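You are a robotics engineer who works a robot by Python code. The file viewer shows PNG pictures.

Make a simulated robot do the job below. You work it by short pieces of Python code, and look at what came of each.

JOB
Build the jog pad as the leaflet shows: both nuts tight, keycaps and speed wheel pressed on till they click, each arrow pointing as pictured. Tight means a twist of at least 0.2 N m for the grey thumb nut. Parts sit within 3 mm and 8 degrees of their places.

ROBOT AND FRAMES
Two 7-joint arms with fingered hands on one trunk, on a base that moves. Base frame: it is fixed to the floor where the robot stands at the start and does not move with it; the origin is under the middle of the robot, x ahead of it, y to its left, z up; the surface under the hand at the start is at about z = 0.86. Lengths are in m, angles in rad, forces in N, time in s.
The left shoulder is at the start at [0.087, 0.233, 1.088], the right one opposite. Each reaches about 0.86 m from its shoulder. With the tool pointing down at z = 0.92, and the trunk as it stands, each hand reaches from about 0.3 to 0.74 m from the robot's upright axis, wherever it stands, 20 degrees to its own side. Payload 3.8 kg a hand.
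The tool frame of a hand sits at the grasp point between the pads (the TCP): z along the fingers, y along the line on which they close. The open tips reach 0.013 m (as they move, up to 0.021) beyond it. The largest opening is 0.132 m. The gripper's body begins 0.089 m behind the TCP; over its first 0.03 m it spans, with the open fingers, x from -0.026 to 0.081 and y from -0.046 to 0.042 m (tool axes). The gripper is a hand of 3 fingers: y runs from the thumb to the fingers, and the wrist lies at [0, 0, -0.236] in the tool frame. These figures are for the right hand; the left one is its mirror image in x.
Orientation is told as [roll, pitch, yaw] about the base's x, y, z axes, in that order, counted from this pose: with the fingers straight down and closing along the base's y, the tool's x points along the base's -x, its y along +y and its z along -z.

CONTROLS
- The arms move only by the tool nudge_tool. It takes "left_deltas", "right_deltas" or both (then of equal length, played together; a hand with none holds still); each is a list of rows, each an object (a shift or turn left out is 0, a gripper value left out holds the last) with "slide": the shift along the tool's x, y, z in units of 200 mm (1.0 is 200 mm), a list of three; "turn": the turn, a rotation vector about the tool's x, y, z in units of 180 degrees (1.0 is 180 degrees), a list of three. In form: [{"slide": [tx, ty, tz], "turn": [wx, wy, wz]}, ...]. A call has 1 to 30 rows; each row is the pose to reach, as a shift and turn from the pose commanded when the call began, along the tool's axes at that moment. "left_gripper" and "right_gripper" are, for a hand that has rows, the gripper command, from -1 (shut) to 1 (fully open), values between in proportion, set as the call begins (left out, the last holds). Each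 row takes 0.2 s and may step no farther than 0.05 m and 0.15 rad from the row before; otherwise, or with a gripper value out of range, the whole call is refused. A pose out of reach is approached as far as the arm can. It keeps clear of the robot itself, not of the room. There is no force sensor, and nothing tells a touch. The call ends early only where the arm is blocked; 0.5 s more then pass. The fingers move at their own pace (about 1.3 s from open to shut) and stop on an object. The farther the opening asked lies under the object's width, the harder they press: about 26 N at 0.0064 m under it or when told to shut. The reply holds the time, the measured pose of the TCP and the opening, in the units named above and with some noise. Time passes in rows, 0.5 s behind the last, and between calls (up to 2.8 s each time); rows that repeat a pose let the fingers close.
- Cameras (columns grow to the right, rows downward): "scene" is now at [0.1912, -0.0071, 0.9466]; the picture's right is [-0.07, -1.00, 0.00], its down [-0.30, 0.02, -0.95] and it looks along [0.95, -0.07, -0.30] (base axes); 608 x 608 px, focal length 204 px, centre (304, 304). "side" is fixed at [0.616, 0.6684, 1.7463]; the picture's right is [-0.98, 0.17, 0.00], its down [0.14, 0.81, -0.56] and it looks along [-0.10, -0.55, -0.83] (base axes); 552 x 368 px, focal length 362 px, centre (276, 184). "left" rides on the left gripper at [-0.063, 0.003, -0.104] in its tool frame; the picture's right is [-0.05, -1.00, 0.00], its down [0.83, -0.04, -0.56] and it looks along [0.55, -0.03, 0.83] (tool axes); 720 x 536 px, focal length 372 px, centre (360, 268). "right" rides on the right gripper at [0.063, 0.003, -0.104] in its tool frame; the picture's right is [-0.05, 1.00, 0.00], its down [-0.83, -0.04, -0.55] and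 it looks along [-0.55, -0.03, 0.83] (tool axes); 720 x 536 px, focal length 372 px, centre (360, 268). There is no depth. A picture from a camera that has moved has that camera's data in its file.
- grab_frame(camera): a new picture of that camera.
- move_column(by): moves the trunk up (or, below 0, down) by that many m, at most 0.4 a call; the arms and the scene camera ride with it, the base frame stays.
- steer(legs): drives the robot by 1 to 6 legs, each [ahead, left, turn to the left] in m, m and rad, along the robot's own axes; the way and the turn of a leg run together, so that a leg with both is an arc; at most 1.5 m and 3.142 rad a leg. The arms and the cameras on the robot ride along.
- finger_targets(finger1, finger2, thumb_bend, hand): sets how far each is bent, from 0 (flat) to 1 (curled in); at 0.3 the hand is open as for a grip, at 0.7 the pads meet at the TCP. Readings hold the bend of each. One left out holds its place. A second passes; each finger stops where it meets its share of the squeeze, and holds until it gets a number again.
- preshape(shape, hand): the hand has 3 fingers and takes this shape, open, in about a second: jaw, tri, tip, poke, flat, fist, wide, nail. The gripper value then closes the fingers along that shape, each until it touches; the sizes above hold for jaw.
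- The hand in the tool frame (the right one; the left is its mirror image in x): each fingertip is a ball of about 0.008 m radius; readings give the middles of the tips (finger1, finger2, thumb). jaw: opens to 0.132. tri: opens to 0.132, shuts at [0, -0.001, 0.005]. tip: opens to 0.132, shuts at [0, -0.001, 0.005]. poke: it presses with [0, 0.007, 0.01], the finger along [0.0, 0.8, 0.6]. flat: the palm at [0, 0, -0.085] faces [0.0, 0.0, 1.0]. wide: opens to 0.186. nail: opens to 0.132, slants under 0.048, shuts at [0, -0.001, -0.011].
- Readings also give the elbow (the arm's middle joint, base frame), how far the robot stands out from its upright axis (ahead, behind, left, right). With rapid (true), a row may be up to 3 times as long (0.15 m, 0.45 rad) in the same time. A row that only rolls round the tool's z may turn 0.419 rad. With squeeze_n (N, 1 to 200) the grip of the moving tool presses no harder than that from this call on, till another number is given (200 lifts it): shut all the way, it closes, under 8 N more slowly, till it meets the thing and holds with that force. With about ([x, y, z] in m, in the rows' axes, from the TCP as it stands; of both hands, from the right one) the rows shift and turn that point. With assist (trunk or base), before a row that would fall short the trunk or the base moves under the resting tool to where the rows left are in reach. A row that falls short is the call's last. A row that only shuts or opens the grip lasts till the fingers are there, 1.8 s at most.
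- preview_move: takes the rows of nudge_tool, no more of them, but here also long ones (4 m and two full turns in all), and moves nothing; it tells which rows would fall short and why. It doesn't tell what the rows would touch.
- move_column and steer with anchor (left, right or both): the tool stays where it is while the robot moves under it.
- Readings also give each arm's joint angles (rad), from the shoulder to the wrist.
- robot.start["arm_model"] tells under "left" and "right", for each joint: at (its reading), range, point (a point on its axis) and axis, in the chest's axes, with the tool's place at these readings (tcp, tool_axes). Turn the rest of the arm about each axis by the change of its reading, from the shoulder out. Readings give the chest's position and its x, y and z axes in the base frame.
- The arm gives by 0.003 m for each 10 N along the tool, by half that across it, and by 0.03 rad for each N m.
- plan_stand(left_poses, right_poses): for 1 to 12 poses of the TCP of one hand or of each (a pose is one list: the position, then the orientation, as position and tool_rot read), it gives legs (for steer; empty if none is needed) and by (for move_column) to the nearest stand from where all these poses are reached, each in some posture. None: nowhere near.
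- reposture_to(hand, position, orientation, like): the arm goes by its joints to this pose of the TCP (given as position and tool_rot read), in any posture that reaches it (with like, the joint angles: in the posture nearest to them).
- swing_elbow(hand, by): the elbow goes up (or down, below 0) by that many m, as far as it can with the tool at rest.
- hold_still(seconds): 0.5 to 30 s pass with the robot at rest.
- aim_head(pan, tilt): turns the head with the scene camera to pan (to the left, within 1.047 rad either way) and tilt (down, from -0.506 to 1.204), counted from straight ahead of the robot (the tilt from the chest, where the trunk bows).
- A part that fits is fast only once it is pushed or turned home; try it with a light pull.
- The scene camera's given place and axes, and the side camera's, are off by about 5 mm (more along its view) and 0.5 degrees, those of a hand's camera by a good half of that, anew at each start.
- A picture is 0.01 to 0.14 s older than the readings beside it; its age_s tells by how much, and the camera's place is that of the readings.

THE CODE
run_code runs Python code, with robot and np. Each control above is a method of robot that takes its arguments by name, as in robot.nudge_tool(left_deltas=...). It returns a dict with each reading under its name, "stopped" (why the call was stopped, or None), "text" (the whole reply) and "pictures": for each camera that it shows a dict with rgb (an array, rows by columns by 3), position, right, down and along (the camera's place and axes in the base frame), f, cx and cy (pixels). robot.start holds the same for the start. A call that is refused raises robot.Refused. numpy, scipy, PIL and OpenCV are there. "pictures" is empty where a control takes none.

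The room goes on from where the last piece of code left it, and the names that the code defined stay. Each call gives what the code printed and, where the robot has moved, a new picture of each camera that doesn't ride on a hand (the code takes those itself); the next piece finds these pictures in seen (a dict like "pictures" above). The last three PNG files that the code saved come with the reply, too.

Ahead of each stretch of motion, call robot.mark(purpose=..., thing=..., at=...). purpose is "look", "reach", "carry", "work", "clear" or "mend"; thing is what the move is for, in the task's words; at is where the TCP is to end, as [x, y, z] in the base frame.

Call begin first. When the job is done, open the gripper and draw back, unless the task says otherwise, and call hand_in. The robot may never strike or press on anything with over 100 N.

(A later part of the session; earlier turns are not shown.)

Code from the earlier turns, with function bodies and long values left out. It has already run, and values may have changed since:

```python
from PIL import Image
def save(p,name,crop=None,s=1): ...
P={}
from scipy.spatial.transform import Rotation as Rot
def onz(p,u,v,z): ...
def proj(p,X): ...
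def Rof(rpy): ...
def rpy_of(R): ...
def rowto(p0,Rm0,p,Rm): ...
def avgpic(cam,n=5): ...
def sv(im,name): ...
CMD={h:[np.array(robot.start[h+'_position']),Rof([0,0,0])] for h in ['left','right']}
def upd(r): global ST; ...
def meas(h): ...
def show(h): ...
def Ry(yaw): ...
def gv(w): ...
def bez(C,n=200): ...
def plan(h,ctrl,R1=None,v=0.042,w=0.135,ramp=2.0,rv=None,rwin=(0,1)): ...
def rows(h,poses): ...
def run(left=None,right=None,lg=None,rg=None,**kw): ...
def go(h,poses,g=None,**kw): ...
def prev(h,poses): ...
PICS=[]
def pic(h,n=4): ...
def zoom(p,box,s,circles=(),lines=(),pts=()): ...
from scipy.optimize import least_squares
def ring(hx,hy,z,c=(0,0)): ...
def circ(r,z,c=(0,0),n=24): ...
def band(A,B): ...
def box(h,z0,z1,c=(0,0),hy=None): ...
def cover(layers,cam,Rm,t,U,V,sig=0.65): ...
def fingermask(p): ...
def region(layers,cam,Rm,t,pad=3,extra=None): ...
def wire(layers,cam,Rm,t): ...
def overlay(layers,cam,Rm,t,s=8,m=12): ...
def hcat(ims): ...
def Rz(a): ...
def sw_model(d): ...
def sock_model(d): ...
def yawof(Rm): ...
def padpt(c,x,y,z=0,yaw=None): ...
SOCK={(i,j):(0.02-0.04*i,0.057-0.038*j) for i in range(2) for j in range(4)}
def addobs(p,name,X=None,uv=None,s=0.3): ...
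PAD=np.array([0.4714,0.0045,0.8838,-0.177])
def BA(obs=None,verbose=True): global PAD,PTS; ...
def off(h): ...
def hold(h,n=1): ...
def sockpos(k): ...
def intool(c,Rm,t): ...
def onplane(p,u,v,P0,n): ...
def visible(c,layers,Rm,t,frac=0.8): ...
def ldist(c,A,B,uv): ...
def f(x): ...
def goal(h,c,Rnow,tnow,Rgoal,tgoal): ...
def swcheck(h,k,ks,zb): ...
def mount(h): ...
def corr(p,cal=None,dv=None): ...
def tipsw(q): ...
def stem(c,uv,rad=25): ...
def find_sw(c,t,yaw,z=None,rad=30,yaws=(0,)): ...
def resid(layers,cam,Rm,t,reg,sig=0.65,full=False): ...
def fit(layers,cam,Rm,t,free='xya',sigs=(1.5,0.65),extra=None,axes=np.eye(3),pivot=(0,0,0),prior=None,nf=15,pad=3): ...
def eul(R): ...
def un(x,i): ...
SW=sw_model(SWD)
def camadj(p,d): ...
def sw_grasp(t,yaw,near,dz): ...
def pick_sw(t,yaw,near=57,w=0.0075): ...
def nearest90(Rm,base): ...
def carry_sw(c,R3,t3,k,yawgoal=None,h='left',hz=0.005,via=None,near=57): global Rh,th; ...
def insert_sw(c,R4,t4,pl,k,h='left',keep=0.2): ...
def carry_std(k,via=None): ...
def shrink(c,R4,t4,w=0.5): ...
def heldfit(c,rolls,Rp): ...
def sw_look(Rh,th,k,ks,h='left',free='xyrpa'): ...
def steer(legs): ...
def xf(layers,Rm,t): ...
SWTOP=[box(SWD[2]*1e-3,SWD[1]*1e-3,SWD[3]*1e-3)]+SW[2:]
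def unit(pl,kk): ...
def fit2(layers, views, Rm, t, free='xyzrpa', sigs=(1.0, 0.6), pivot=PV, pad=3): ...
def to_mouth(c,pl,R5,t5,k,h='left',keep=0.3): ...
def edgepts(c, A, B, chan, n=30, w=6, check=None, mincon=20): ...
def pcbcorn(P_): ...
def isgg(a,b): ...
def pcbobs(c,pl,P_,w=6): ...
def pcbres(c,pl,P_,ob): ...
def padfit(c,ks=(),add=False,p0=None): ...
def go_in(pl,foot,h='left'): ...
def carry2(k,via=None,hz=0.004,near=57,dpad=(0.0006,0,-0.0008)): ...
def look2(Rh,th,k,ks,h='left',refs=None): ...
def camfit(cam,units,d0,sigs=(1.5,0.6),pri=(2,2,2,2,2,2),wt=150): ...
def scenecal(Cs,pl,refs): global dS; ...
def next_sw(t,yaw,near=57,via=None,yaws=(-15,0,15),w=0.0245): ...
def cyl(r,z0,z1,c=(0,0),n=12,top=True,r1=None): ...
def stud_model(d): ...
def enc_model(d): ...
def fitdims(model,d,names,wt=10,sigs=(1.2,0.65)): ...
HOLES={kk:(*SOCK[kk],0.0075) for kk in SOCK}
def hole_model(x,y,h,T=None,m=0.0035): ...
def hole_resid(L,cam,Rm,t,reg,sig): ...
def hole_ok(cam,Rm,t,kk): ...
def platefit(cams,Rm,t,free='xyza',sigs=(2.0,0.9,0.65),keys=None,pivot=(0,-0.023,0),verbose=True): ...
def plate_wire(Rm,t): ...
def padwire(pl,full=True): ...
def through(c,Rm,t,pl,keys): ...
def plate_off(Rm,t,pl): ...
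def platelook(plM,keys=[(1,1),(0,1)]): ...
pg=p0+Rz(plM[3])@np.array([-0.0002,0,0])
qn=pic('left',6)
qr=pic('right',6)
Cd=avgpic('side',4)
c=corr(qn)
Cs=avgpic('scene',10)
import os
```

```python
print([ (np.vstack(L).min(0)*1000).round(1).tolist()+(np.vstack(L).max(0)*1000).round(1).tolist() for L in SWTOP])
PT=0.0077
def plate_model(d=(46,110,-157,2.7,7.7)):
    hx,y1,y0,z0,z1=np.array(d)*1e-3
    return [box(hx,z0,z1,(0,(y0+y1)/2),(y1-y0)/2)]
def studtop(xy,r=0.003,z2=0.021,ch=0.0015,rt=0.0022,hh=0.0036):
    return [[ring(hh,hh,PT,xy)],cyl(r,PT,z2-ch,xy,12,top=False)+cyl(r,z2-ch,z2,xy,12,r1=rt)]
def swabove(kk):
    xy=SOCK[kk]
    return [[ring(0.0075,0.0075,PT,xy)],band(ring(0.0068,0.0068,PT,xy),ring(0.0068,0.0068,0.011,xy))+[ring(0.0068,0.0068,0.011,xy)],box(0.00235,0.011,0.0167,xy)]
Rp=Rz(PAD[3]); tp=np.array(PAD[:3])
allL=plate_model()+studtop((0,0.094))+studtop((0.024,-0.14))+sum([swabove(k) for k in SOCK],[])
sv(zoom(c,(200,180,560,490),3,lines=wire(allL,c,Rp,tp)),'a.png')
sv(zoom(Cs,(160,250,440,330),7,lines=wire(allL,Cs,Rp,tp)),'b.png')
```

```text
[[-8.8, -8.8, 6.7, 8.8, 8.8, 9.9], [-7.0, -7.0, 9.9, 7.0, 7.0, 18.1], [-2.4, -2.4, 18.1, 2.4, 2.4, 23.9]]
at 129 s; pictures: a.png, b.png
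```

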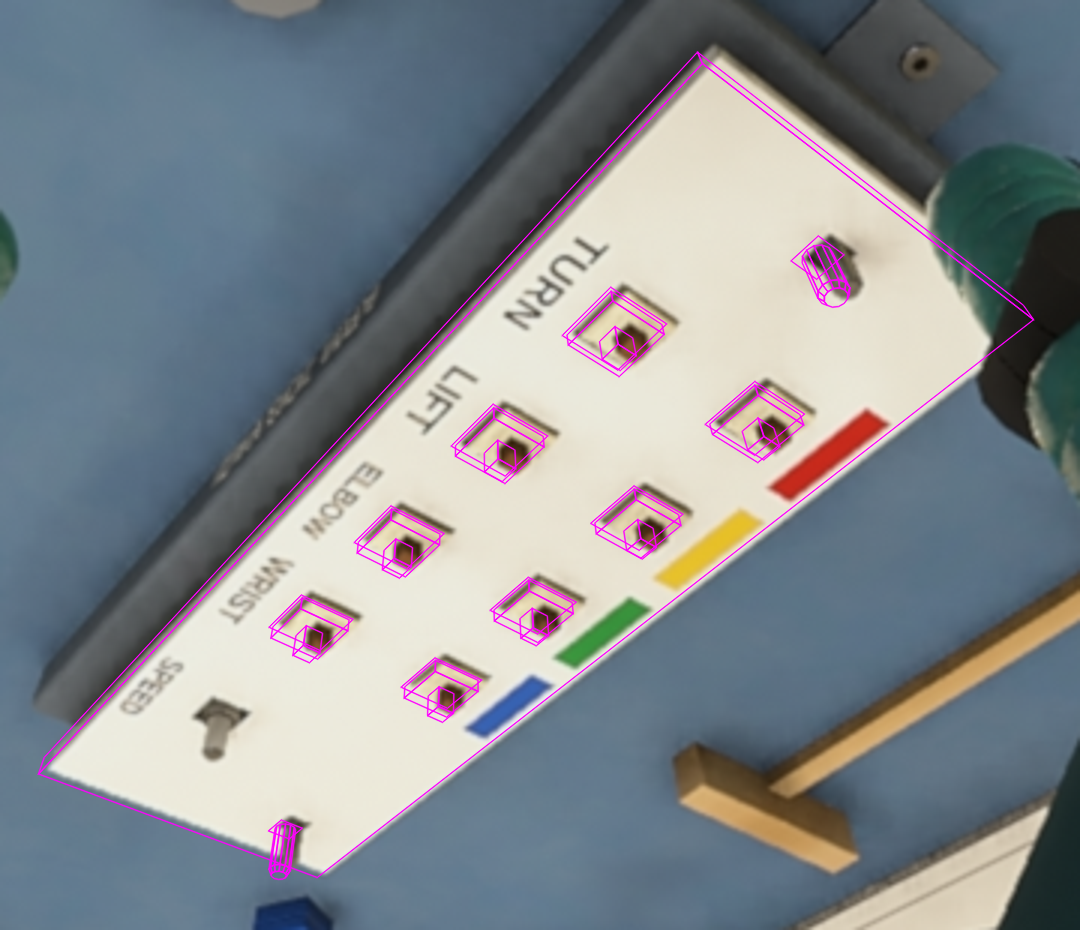

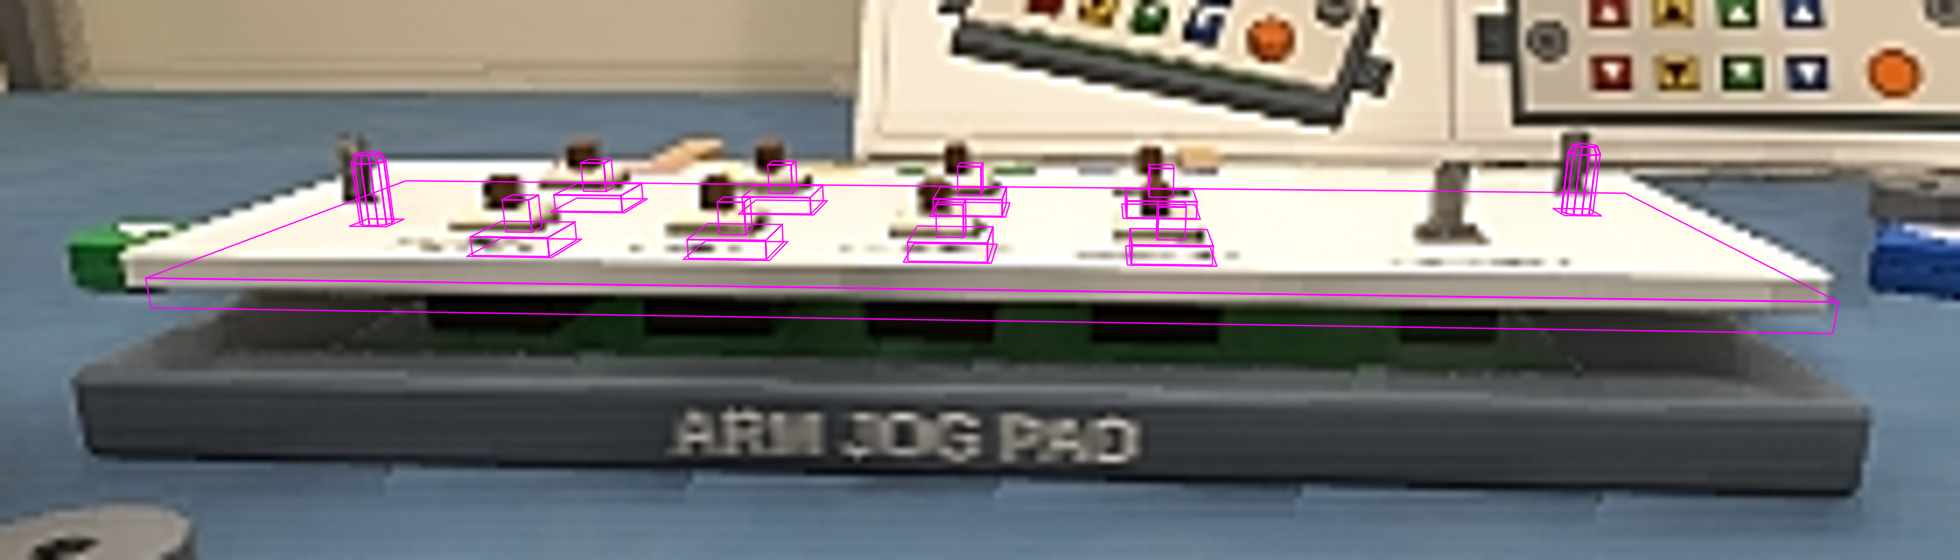

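```python
def stemtop(kk): return [box(0.00235,0.011,0.0167,SOCK[kk])]
def lum(c): return c['rgb'].astype(float).mean(2)
PLD=np.array([46,-46,110,-157.,0])  # x+,x-,y+,y-, yaw(mrad) of the plate in the pad frame
def plate_edges(pld=None):
    a,b,cc,d,yw=PLD if pld is None else pld
    P=np.array([[a,cc,0],[b,cc,0],[b,d,0],[a,d,0]])*1e-3
    P=(P-[0,-0.0235,0])@Rz(yw*1e-3).T+[0,-0.0235,PT]
    return P
def padunits(cam,Rp,tp,which=None):
    U=[]
    for kk in SOCK:
        if kk in CAPPED: continue
        L=stemtop(kk)
        if visible(cam,L,Rp,tp,0.95): U.append((kk,L))
    for kk,xy in (('L',(0,0.094)),('R',(0.024,-0.14))):
        if kk in CAPPED: continue
        L=studtop(xy)
        if visible(cam,L,Rp,tp,0.95): U.append((kk,L))
    return [u for u in U if which is None or u[0] in which]
CAPPED=set()
def padfit(cam,pl,free='xyza',sigs=(2.5,1.2,0.65),which=None,verbose=True):
    idx=['xyzrpa'.index(c_) for c_ in free]; Rm=Rz(pl[3]); t=np.array(pl[:3],float)
    def ap(dx):
        v=np.zeros(6);v[idx]=dx; return Rot.from_rotvec(v[3:]*0.01).as_matrix()@Rm,t+v[:3]*1e-3
    for sig in sigs:
        U=padunits(cam,Rm,t,which); regs=[region(L,cam,Rm,t,pad=int(1.5+2*sig)) for _,L in U]
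        s=least_squares(lambda dx:np.concatenate([resid(L,cam,*ap(dx),r,sig) for (_,L),r in zip(U,regs)]),np.zeros(len(idx)),max_nfev=12,loss='soft_l1',f_scale=20,xtol=1e-3); Rm,t=ap(s.x)
    pl=np.r_[t,Rot.from_matrix(Rm).as_euler('xyz')[2]]
    if verbose: print('pad',pl,[u[0] for u in U],np.sqrt(np.mean(s.fun**2)).round(1))
    return pl
pl0=np.array(PAD)+[0.0018,0.0028,0,0]
plL=padfit(c,pl0,'xya'); plL2=padfit(c,plL,'xyza')
for kk,L in padunits(c,Rz(plL[3]),plL[:3]):
    R_,t_,e=fit(L,c,Rz(plL[3]),plL[:3],'xy',sigs=(0.65,)); print(kk,(Rz(plL[3]).T@(t_-plL[:3])*1000).round(2),round(e,1))
sv(zoom(c,(200,180,560,490),4,lines=wire(allL,c,Rz(plL[3]),plL[:3])),'a.png')
```

```text
pad [ 0.477   0.0023  0.8847 -0.1741] [(0, 0), (0, 1), (0, 2), (0, 3), (1, 0), (1, 1), (1, 2), (1, 3), 'L', 'R'] 13.7
pad [ 0.4776  0.0015  0.8835 -0.1756] [(0, 0), (0, 1), (0, 2), (0, 3), (1, 0), (1, 1), (1, 2), (1, 3), 'L', 'R'] 12.4
(0, 0) [-0.5   0.16  0.  ] 11.1
(0, 1) [-0.58  0.29  0.  ] 10.6
(0, 2) [-0.33  0.76  0.  ] 9.4
(0, 3) [-0.54  0.82  0.  ] 10.6
(1, 0) [ 0.02 -0.    0.  ] 10.3
(1, 1) [0.06 0.43 0.  ] 9.2
(1, 2) [-0.46  0.46  0.  ] 10.7
(1, 3) [-0.04  0.83  0.  ] 9.8
L [ 0.25 -0.56  0.  ] 11.6
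R [-0.08  0.71  0.  ] 16.1
at 129 s; pictures: a.png
```

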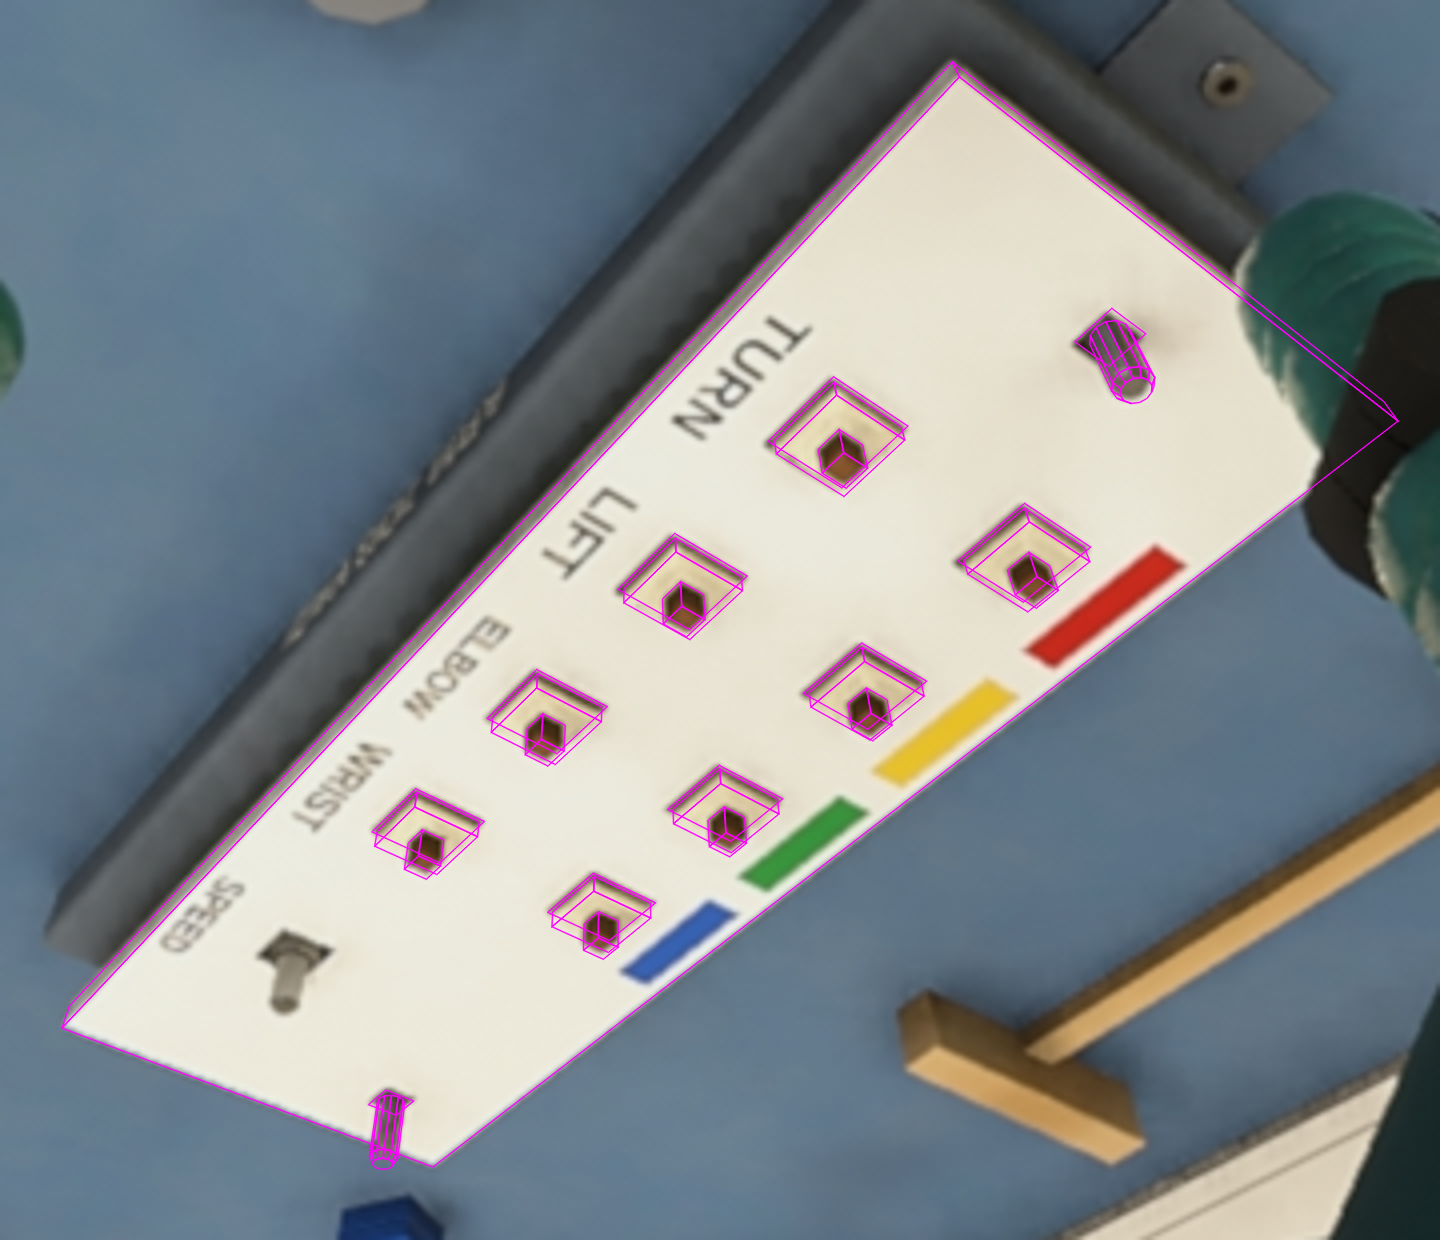

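```python
PADL=np.array([0.4773,0.0019,0.8841,-0.175])
def sunits(pl):
    Rp=Rz(pl[3]); tp=pl[:3]
    return [xf(plate_model()+sum([swabove(k) for k in SOCK if k not in CAPPED],[])+sum([studtop(xy) for kk,xy in (('R',(0.024,-0.14)),('L',(0,0.094))) if kk not in CAPPED],[]),Rp,tp)]
# start from point matches
obs=[(padpt(PADL[:3],-0.046,0.110,PT,PADL[3]),(160+123/7,250+252/7)),(padpt(PADL[:3],-0.046,-0.157,PT,PADL[3]),(160+1833/7,250+277/7)),
     (padpt(PADL[:3],0,0.094,0.021,PADL[3]),(160+349/7,250+134/7)),(padpt(PADL[:3],0.024,-0.14,0.021,PADL[3]),(160+1577/7,250+133/7)),
     (padpt(PADL[:3],-0.02,0.057,0.0167,PADL[3]),(160+500/7,250+177/7)),(padpt(PADL[:3],0.02,-0.057,0.0167,PADL[3]),(160+1150/7,250+148/7)),
     (np.array([0.3745,0.0945,0.8745]),(140+(955-634)/11,305+257/11))]
s=least_squares(lambda d:np.r_[np.concatenate([(proj(camadj(Cs,d),X)-uv)/0.4 for X,uv in obs]),d/np.array([7,5,5,9,9,9])],np.zeros(6)); print(s.x,s.fun.round(1))
DS1,e=camfit(Cs,sunits(PADL),s.x,sigs=(1.0,0.6),pri=(2,2,2,4,4,4)); print(DS1,e)
CS=camadj(Cs,DS1)
sv(zoom(CS,(160,250,440,330),7,lines=wire(allL,CS,Rz(PADL[3]),PADL[:3])),'b.png')
def nut_model(d,boss=True):
    R_,zb,zt,rh,rb=np.array(d)*1e-3
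    L=[]
    if boss: L.append(cyl(rb,0,zb,n=12,top=False))
    return L+[cyl(R_,zb,zt,n=12),[circ(rh,zt,n=16)]]
# initial 12-gon phase from a vertex
v=onz(c,255+287/9,125+123/9,0.8745)-onz(c,290.4,163.1,0.8745); print(np.linalg.norm(v),np.degrees(np.arctan2(v[1],v[0]))%30)
x0=np.r_[12.2,3,12,3.1,8,374.5,94.5,862.5,np.degrees(np.arctan2(v[1],v[0]))%30]
for sig in (1.2,0.65):
    L0=nut_model(x0[:5]); regs=[region(L0,cam,Rz(np.radians(x0[8])),x0[5:8]*1e-3,pad=3) for cam in (c,CS)]
    s=least_squares(lambda x:np.r_[np.concatenate([resid(nut_model(x[:5]),cam,Rz(np.radians(x[8])),x[5:8]*1e-3,r,sig) for cam,r in zip((c,CS),regs)]),(x[7]-862.5)*100],x0,loss='soft_l1',f_scale=10,x_scale=0.5,max_nfev=30,diff_step=None); x0=s.x; print(x0.round(2),np.sqrt(np.mean(s.fun**2)))
sv(hcat([overlay(nut_model(x0[:5]),cam,Rz(np.radians(x0[8])),x0[5:8]*1e-3,s=12,m=8) for cam in (c,CS)]),'a.png')
```

```text
[  3.286    2.568   -3.9432  -2.4953   1.3271 -10.1548] [-0.2  1.6 -0.4  1.3  0.  -0.2 -0.2 -1.9  1.4 -0.1  0.5  0.1 -0.7 -0.8  0.5  0.5 -0.8 -0.3  0.1 -1.1]
[ 4.2207  1.8622 -3.5169 -0.7514  5.2699 -8.9517] 20.068439874914407
0.012867916694575182 29.613561477714327
[ 13.03   2.11  11.34   3.04  12.28 374.57  93.83 863.07  28.93] 6.875573362793309
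[ 12.96   5.24  14.24   3.19  12.27 374.57  93.81 860.03  29.65] 5.648584396316256
at 129 s; pictures: b.png, a.png
```

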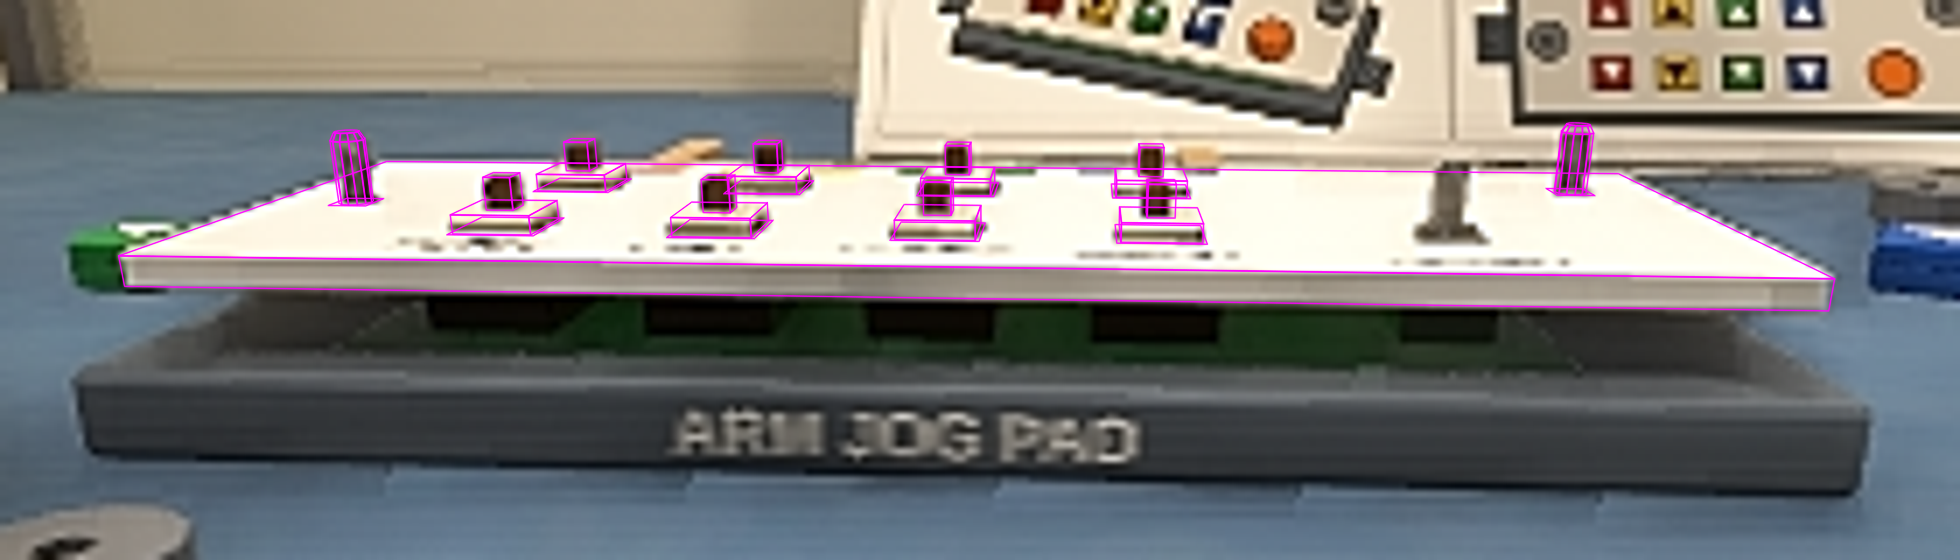

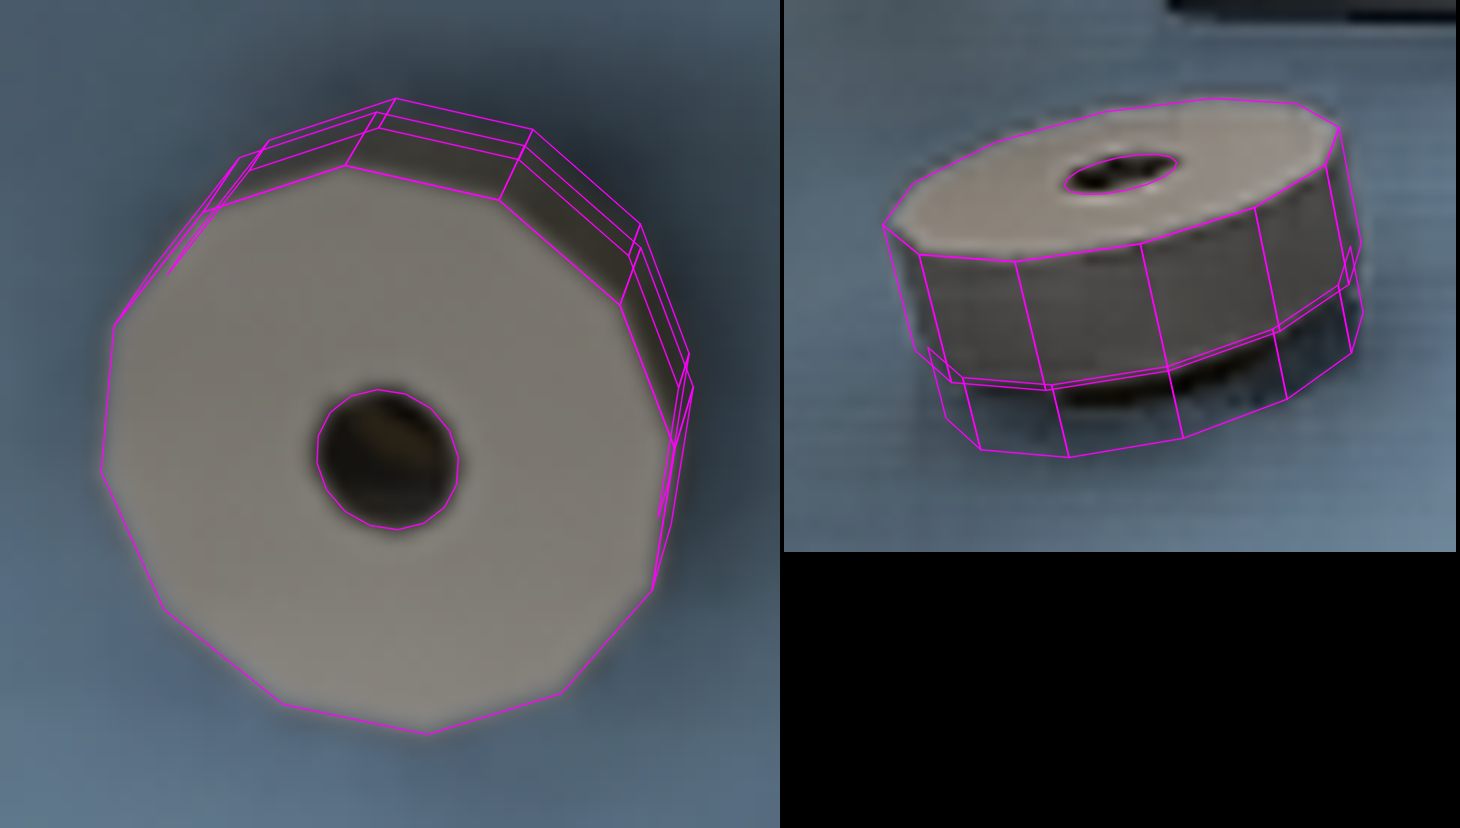

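```python
NUT=nut_model((12.96,2.8,11.8,3.2,8),boss=False)
def mean_meas(h,n=12):
    P=[];Q=[];T=[];W=[]
    for i in range(n):
        r=robot.grab_frame(camera='side')
        P.append(r[h+'_position']);Q.append(Rot.from_matrix(Rof(r[h+'_tool_rot'])@CMD[h][1].T).as_rotvec());T.append(r[h+'_fingertips']);W.append(r[h+'_gripper_width'])
    e=(np.mean(P,0)-CMD[h][0])*1000; q=np.mean(Q,0)*1000
    print(h,'t',r['t'],'err mm',e.round(2),'rot mrad',q.round(1),'sd',np.std(Q,0).round(4),'w',round(np.mean(W)*1000,2),'tips',(np.mean(T,0)*1000).round(1).tolist(),'q7',r[h+'_joint angles'][-1])
    return e,q
mean_meas('left',20)
yaw=np.radians(164.65); R1=Ry(yaw)
pg=np.array([0.3746,0.0938,0.8773])-R1@np.array([0,0.0011,0])
P=plan('left',[pg+[0,0,0.075],pg+[0,0,0.04],pg],R1,v=0.03,rwin=(0,0.8))
print(len(P)); print(prev('left',P))
st=padpt(PADL[:3],0,0.094,0,PADL[3]); print(st)
```

```text
Traceback (most recent call last):
  File "code93", line 10, in <module>
    mean_meas('left',20)
    ~~~~~~~~~^^^^^^^^^^^
  File "code93", line 6, in mean_meas
    P.append(r[h+'_position']);Q.append(Rot.from_matrix(Rof(r[h+'_tool_rot'])@CMD[h][1].T).as_rotvec());T.append(r[h+'_fingertips']);W.append(r[h+'_gripper_width'])
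             ~^^^^^^^^^^^^^^^
KeyError: 'left_position'
at 129 s; pictures: none, as the robot has not moved
```

```python
r=robot.grab_frame(camera='left'); print(r.keys()); print(r['text']); print({k:v for k,v in r['pictures']['left'].items() if k!='rgb'})
yaw=np.radians(164.65); R1=Ry(yaw)
pg=np.array([0.3746,0.0938,0.8773])-R1@np.array([0,0.0011,0])
P=plan('left',[pg+[0,0,0.075],pg+[0,0,0.04],pg],R1,v=0.03,rwin=(0,0.8))
print(len(P)); r=robot.preview_move(left_deltas=rows('left',P)); print(r.keys(), r['text'])
st=padpt(PADL[:3],0,0.094,0,PADL[3]); print(st)
ps=[robot.grab_frame(camera='left')['pictures']['left'] for i in range(8)]
print(np.array([np.r_[p['position'],p['right']] for p in ps]))
```

```text
dict_keys(['stopped', 'text', 'taken', 'pictures'])
taken
{'position': array([0.3755, 0.1684, 1.0743]), 'right': array([ 0.8883,  0.4592, -0.0009]), 'down': array([ 0.3816, -0.7369,  0.558 ]), 'along': array([ 0.2556, -0.4959, -0.8299]), 'f': 372.0, 'cx': 360.0, 'cy': 268.0, 'age_s': 0.07}
10
dict_keys(['stopped', 'text', 'every row is in reach', 'left fingertips at the last pose, as now bent (base frame)', 'pictures']) every row is in reach
left fingertips at the last pose, as now bent (base frame): [[0.347, 0.039, 0.873], [0.37, 0.033, 0.873], [0.39, 0.153, 0.874]]
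[0.4937 0.0945 0.8841]
[[ 0.3755  0.1684  1.0743  0.8883  0.4592 -0.0009]
 [ 0.3755  0.1684  1.0743  0.8883  0.4592 -0.0009]
 [ 0.3755  0.1684  1.0743  0.8883  0.4592 -0.0009]
 [ 0.3755  0.1684  1.0743  0.8883  0.4592 -0.0009]
 [ 0.3755  0.1684  1.0743  0.8883  0.4592 -0.0009]
 [ 0.3755  0.1684  1.0743  0.8883  0.4592 -0.0009]
 [ 0.3755  0.1684  1.0743  0.8883  0.4592 -0.0009]
 [ 0.3755  0.1684  1.0743  0.8883  0.4592 -0.0009]]
at 129 s; pictures: scene, side
```

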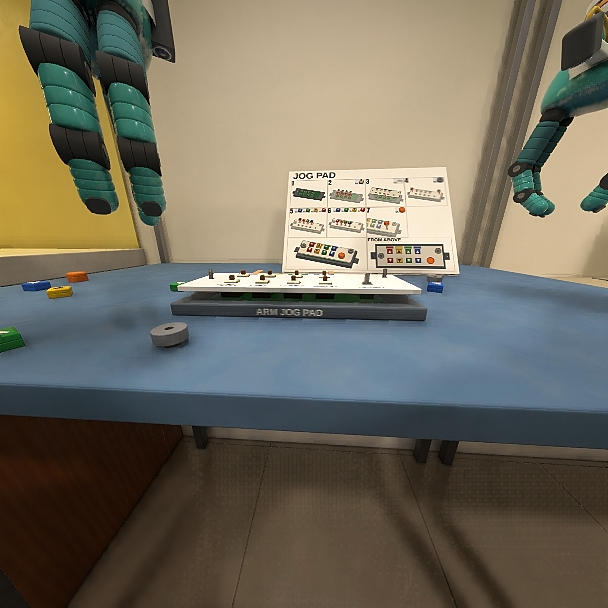

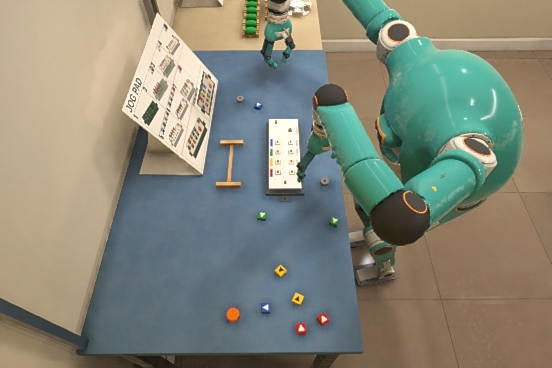

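```python
robot.mark(purpose='reach',thing='grey thumb nut (left)',at=pg.tolist())
go('left',P,g=gv(0.034)); show('left')
q=pic('left'); c=corr(q); Cs=avgpic('scene',6); CS=camadj(Cs,DS1); print(Cs['position'])
Rn,tn,e=fit(NUT,c,Rz(np.radians(29.65)),[0.3746,0.0938,0.8625],'xya'); print(tn,eul(Rn),e,intool(c,Rn,tn)[1])
sv(hcat([zoom(c,(240,170,480,350),4,lines=wire(NUT,c,Rn,tn)),zoom(CS,(120,280,220,365),9,circles=[(x,0.008) for x in tipsw(q)],lines=wire(NUT,CS,Rn,tn))]),'a.png')
```

```text
t 131.5 left [0.3733 0.094  0.8769] [-0.002  0.005  2.876] err mm [-1.6 -0.9 -0.4] rot err [ 0.0006 -0.0054  0.0023] w 0.0348 bend [0.6, 0.6, 0.6] tips [[-12.1, 25.0, 4.9], [11.9, 25.0, 3.9], [0.4, -25.6, 3.9]] q [2.381, 1.068, -1.716, 2.325, -1.342, 1.208, 3.014]
[0.2081 0.0028 0.945 ]
[0.3742 0.0934 0.8625] [ 0.   0.  29.6] 4.427974207027938 [-0.0003  0.0016  0.0148]
at 131 s; pictures: scene, side, a.png
```

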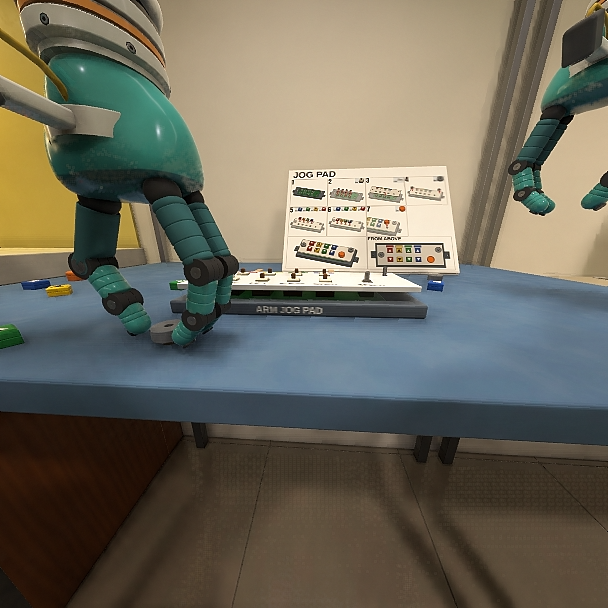

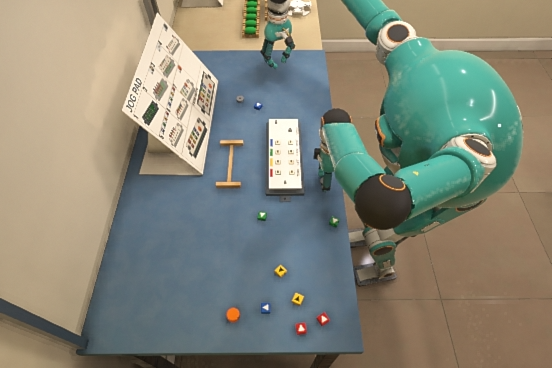

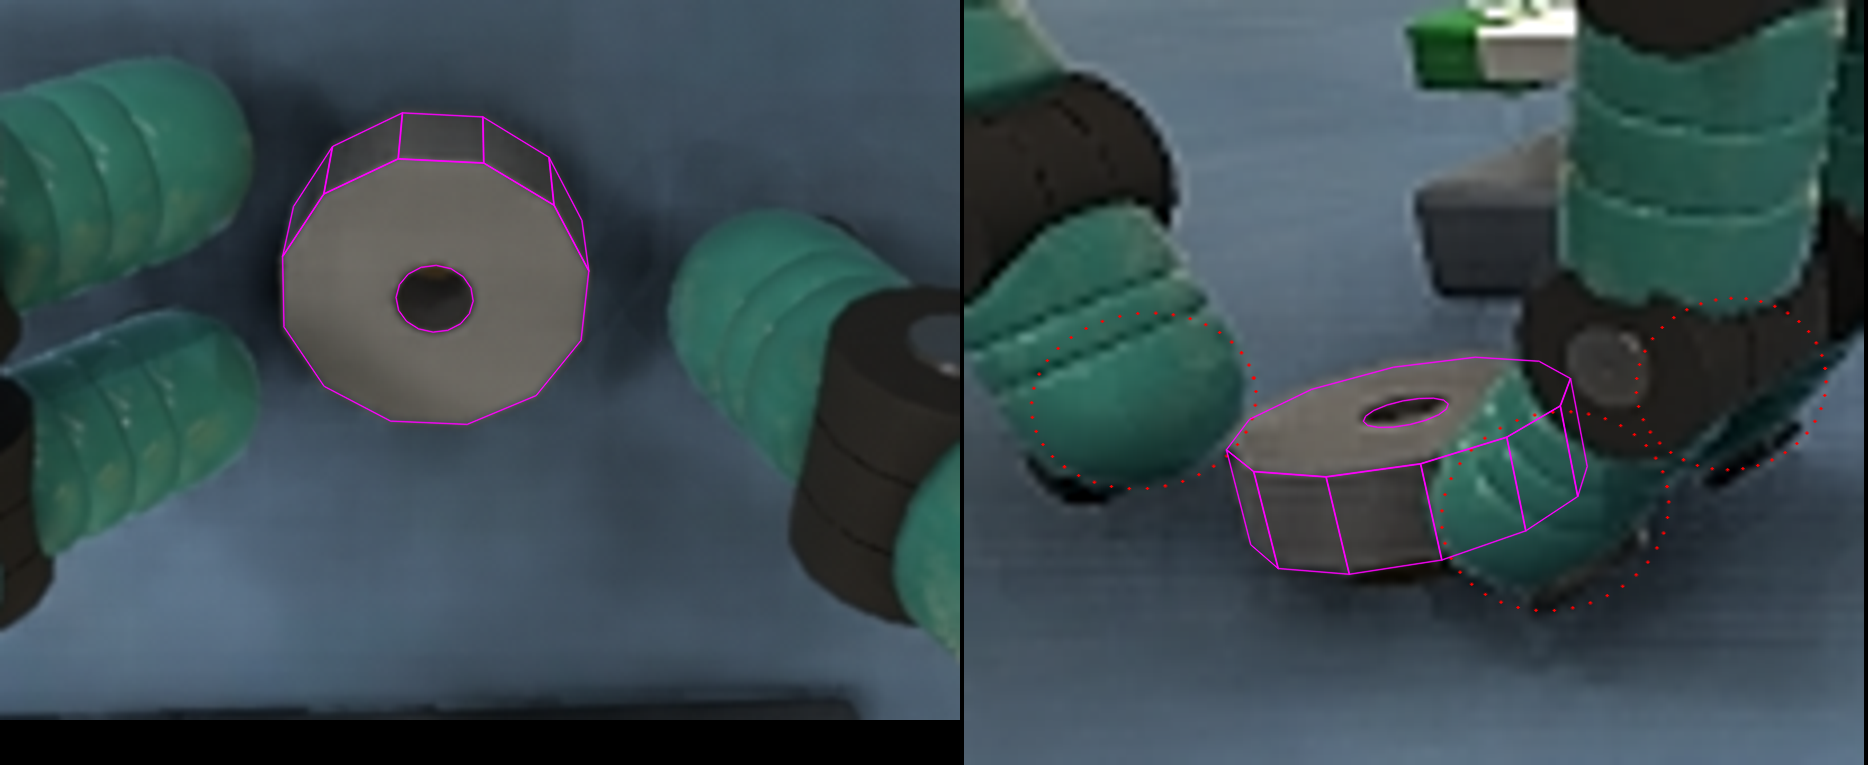

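```python
p,R=CMD['left']
P=[(p+np.array([0,0,-0.001])*f,R) for f in (0.5,0.8,0.9,1.0)]
go('left',P,g=gv(0.014),squeeze_n=14); show('left')
q=pic('left'); c=corr(q); Cs=avgpic('scene',6); CS=camadj(Cs,DS1); print(Cs['position'])
Rn,tn,e=fit(NUT,c,Rn,tn,'xya'); print(tn,eul(Rn),e,intool(c,Rn,tn)[1])
R2,t2,e=fit(NUT,c,Rn,tn,'xyzrpa',pivot=(0,0,0.0118)); print(t2,eul(R2),e,intool(c,R2,t2)[1])
sv(hcat([zoom(c,(240,170,480,350),4,lines=wire(NUT,c,Rn,tn)),zoom(CS,(120,280,220,365),9,circles=[(x,0.008) for x in tipsw(q)])]),'a.png')
```

```text
t 133.2 left [0.3734 0.0939 0.8765] [0.    0.005 2.876] err mm [-1.5 -1.   0.2] rot err [-0.0013 -0.0048  0.0023] w 0.0186 bend [0.65, 0.65, 0.65] tips [[-12.2, 17.4, 4.6], [12.0, 16.8, 4.6], [-0.2, -17.0, 4.4]] q [2.379, 1.068, -1.714, 2.325, -1.344, 1.208, 3.014]
[0.208  0.0027 0.9451]
[0.3736 0.0933 0.8625] [ 0.   0.  29.1] 4.601538336577921 [-0.0008  0.0018  0.0138]
[0.373  0.0935 0.8634] [ 0.7  0.4 29. ] 4.557064550028026 [-0.0015  0.0018  0.0129]
at 133 s; pictures: scene, side, a.png
```

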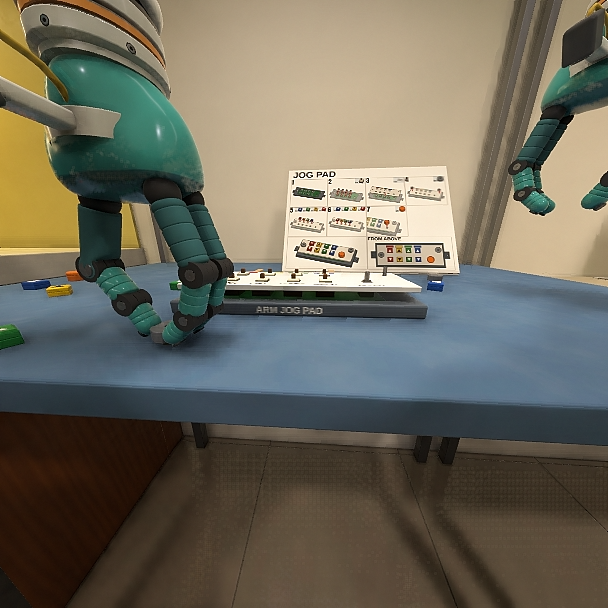

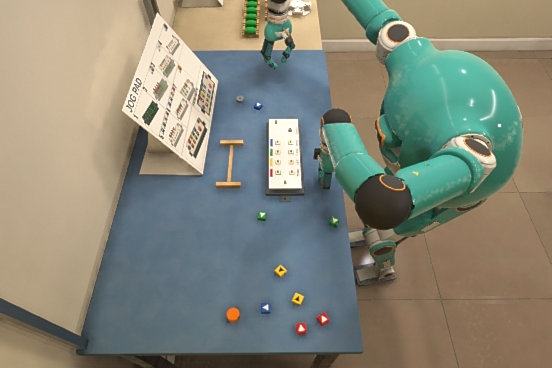

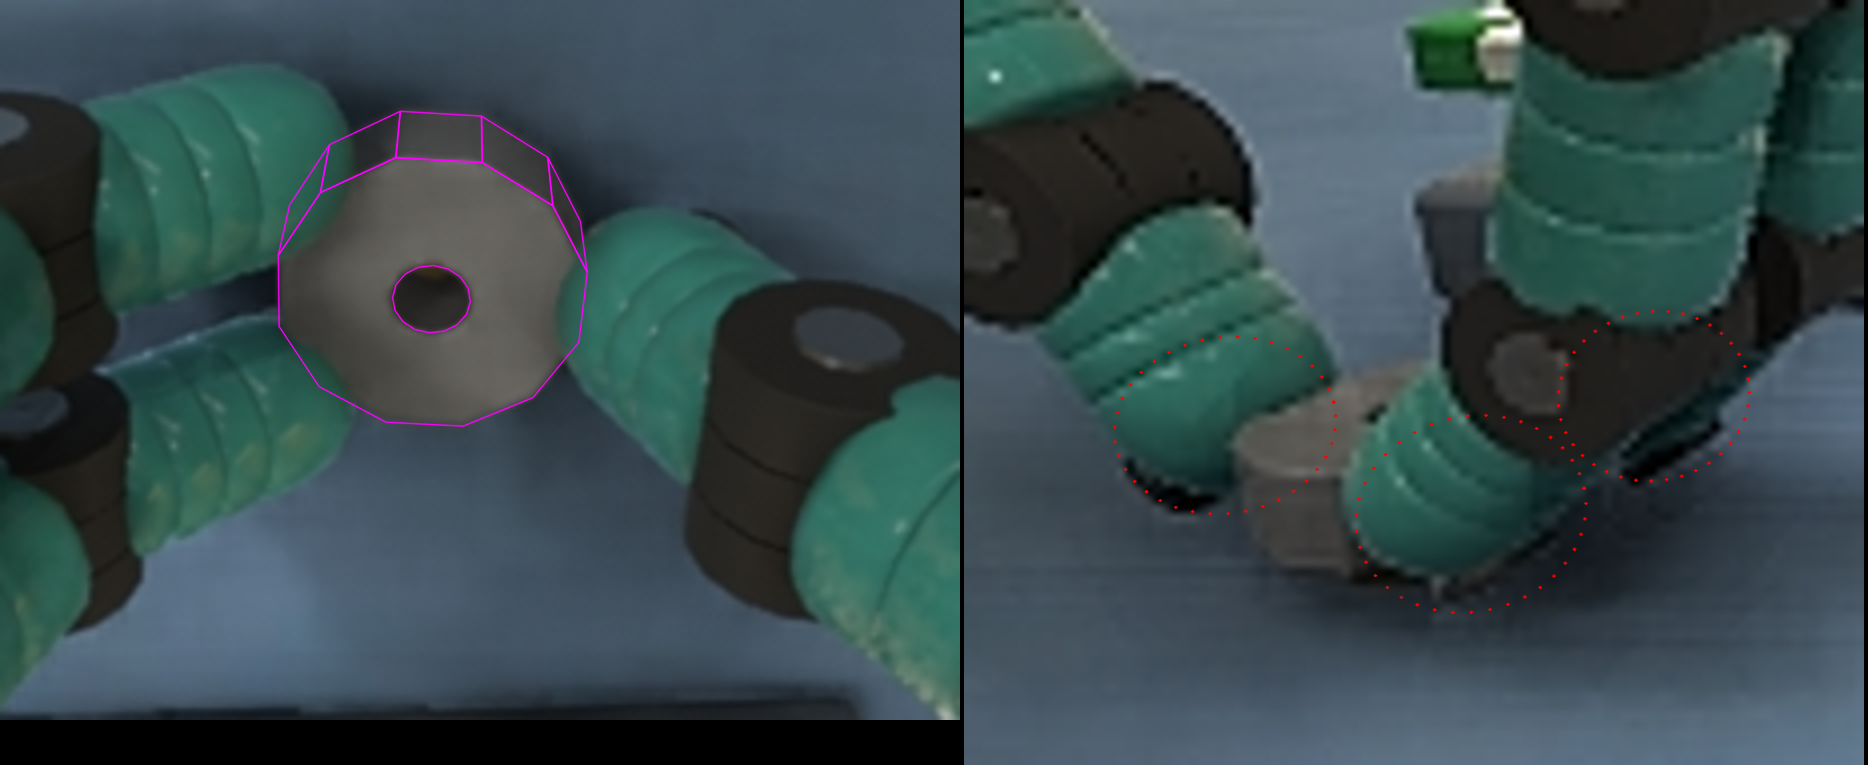

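```python
p,R=CMD['left']; off=np.array([-0.0005,0.0017,0.0138])
tgt=np.array([st[0],st[1],0.931])-R@off
robot.mark(purpose='carry',thing='grey thumb nut (left)',at=(tgt-[0,0,0.03]).tolist())
P=plan('left',[p+[0,0,0.06],p+[0.02,0,0.085],tgt+[-0.03,0,0.012],tgt],v=0.03)
go('left',P); show('left')
q=pic('left',6); c=corr(q); Cs=avgpic('scene',8); CS=camadj(Cs,DS1); print(Cs['position'])
Rt,tt=intool(corr(PICS[-2]),Rn,tn); Rn=c['R']@Rt; tn=c['tcp']+c['R']@tt
R2,t2,e=fit(NUT,c,Rn,tn,'xyzrpa',pivot=(0,0,0.0118)); print(t2,eul(R2),e,intool(c,R2,t2)[1])
sv(zoom(c,(200,100,560,380),4,lines=wire(NUT,c,R2,t2)+wire(allL,c,Rz(PADL[3]),PADL[:3])),'a.png')
sv(zoom(CS,(170,210,290,300),10,lines=wire(NUT,CS,R2,t2)+wire(allL,CS,Rz(PADL[3]),PADL[:3])),'b.png')
```

```text
t 135.3 left [0.4938 0.0956 0.9452] [0.001 0.    2.876] err mm [-0.8 -0.4  0.4] rot err [-0.001   0.0003  0.0023] w 0.0183 bend [0.65, 0.65, 0.65] tips [[-12.2, 17.4, 4.6], [12.0, 16.8, 4.6], [-0.2, -17.0, 4.4]] q [2.396, 1.052, -1.662, 1.857, -1.171, 1.398, 2.58]
[0.2082 0.0027 0.9466]
[0.4935 0.0944 0.9302] [ 0.8  0.3 29.3] 9.148334565058246 [-0.0007  0.0018  0.0146]
at 135 s; pictures: scene, side, a.png, b.png
```

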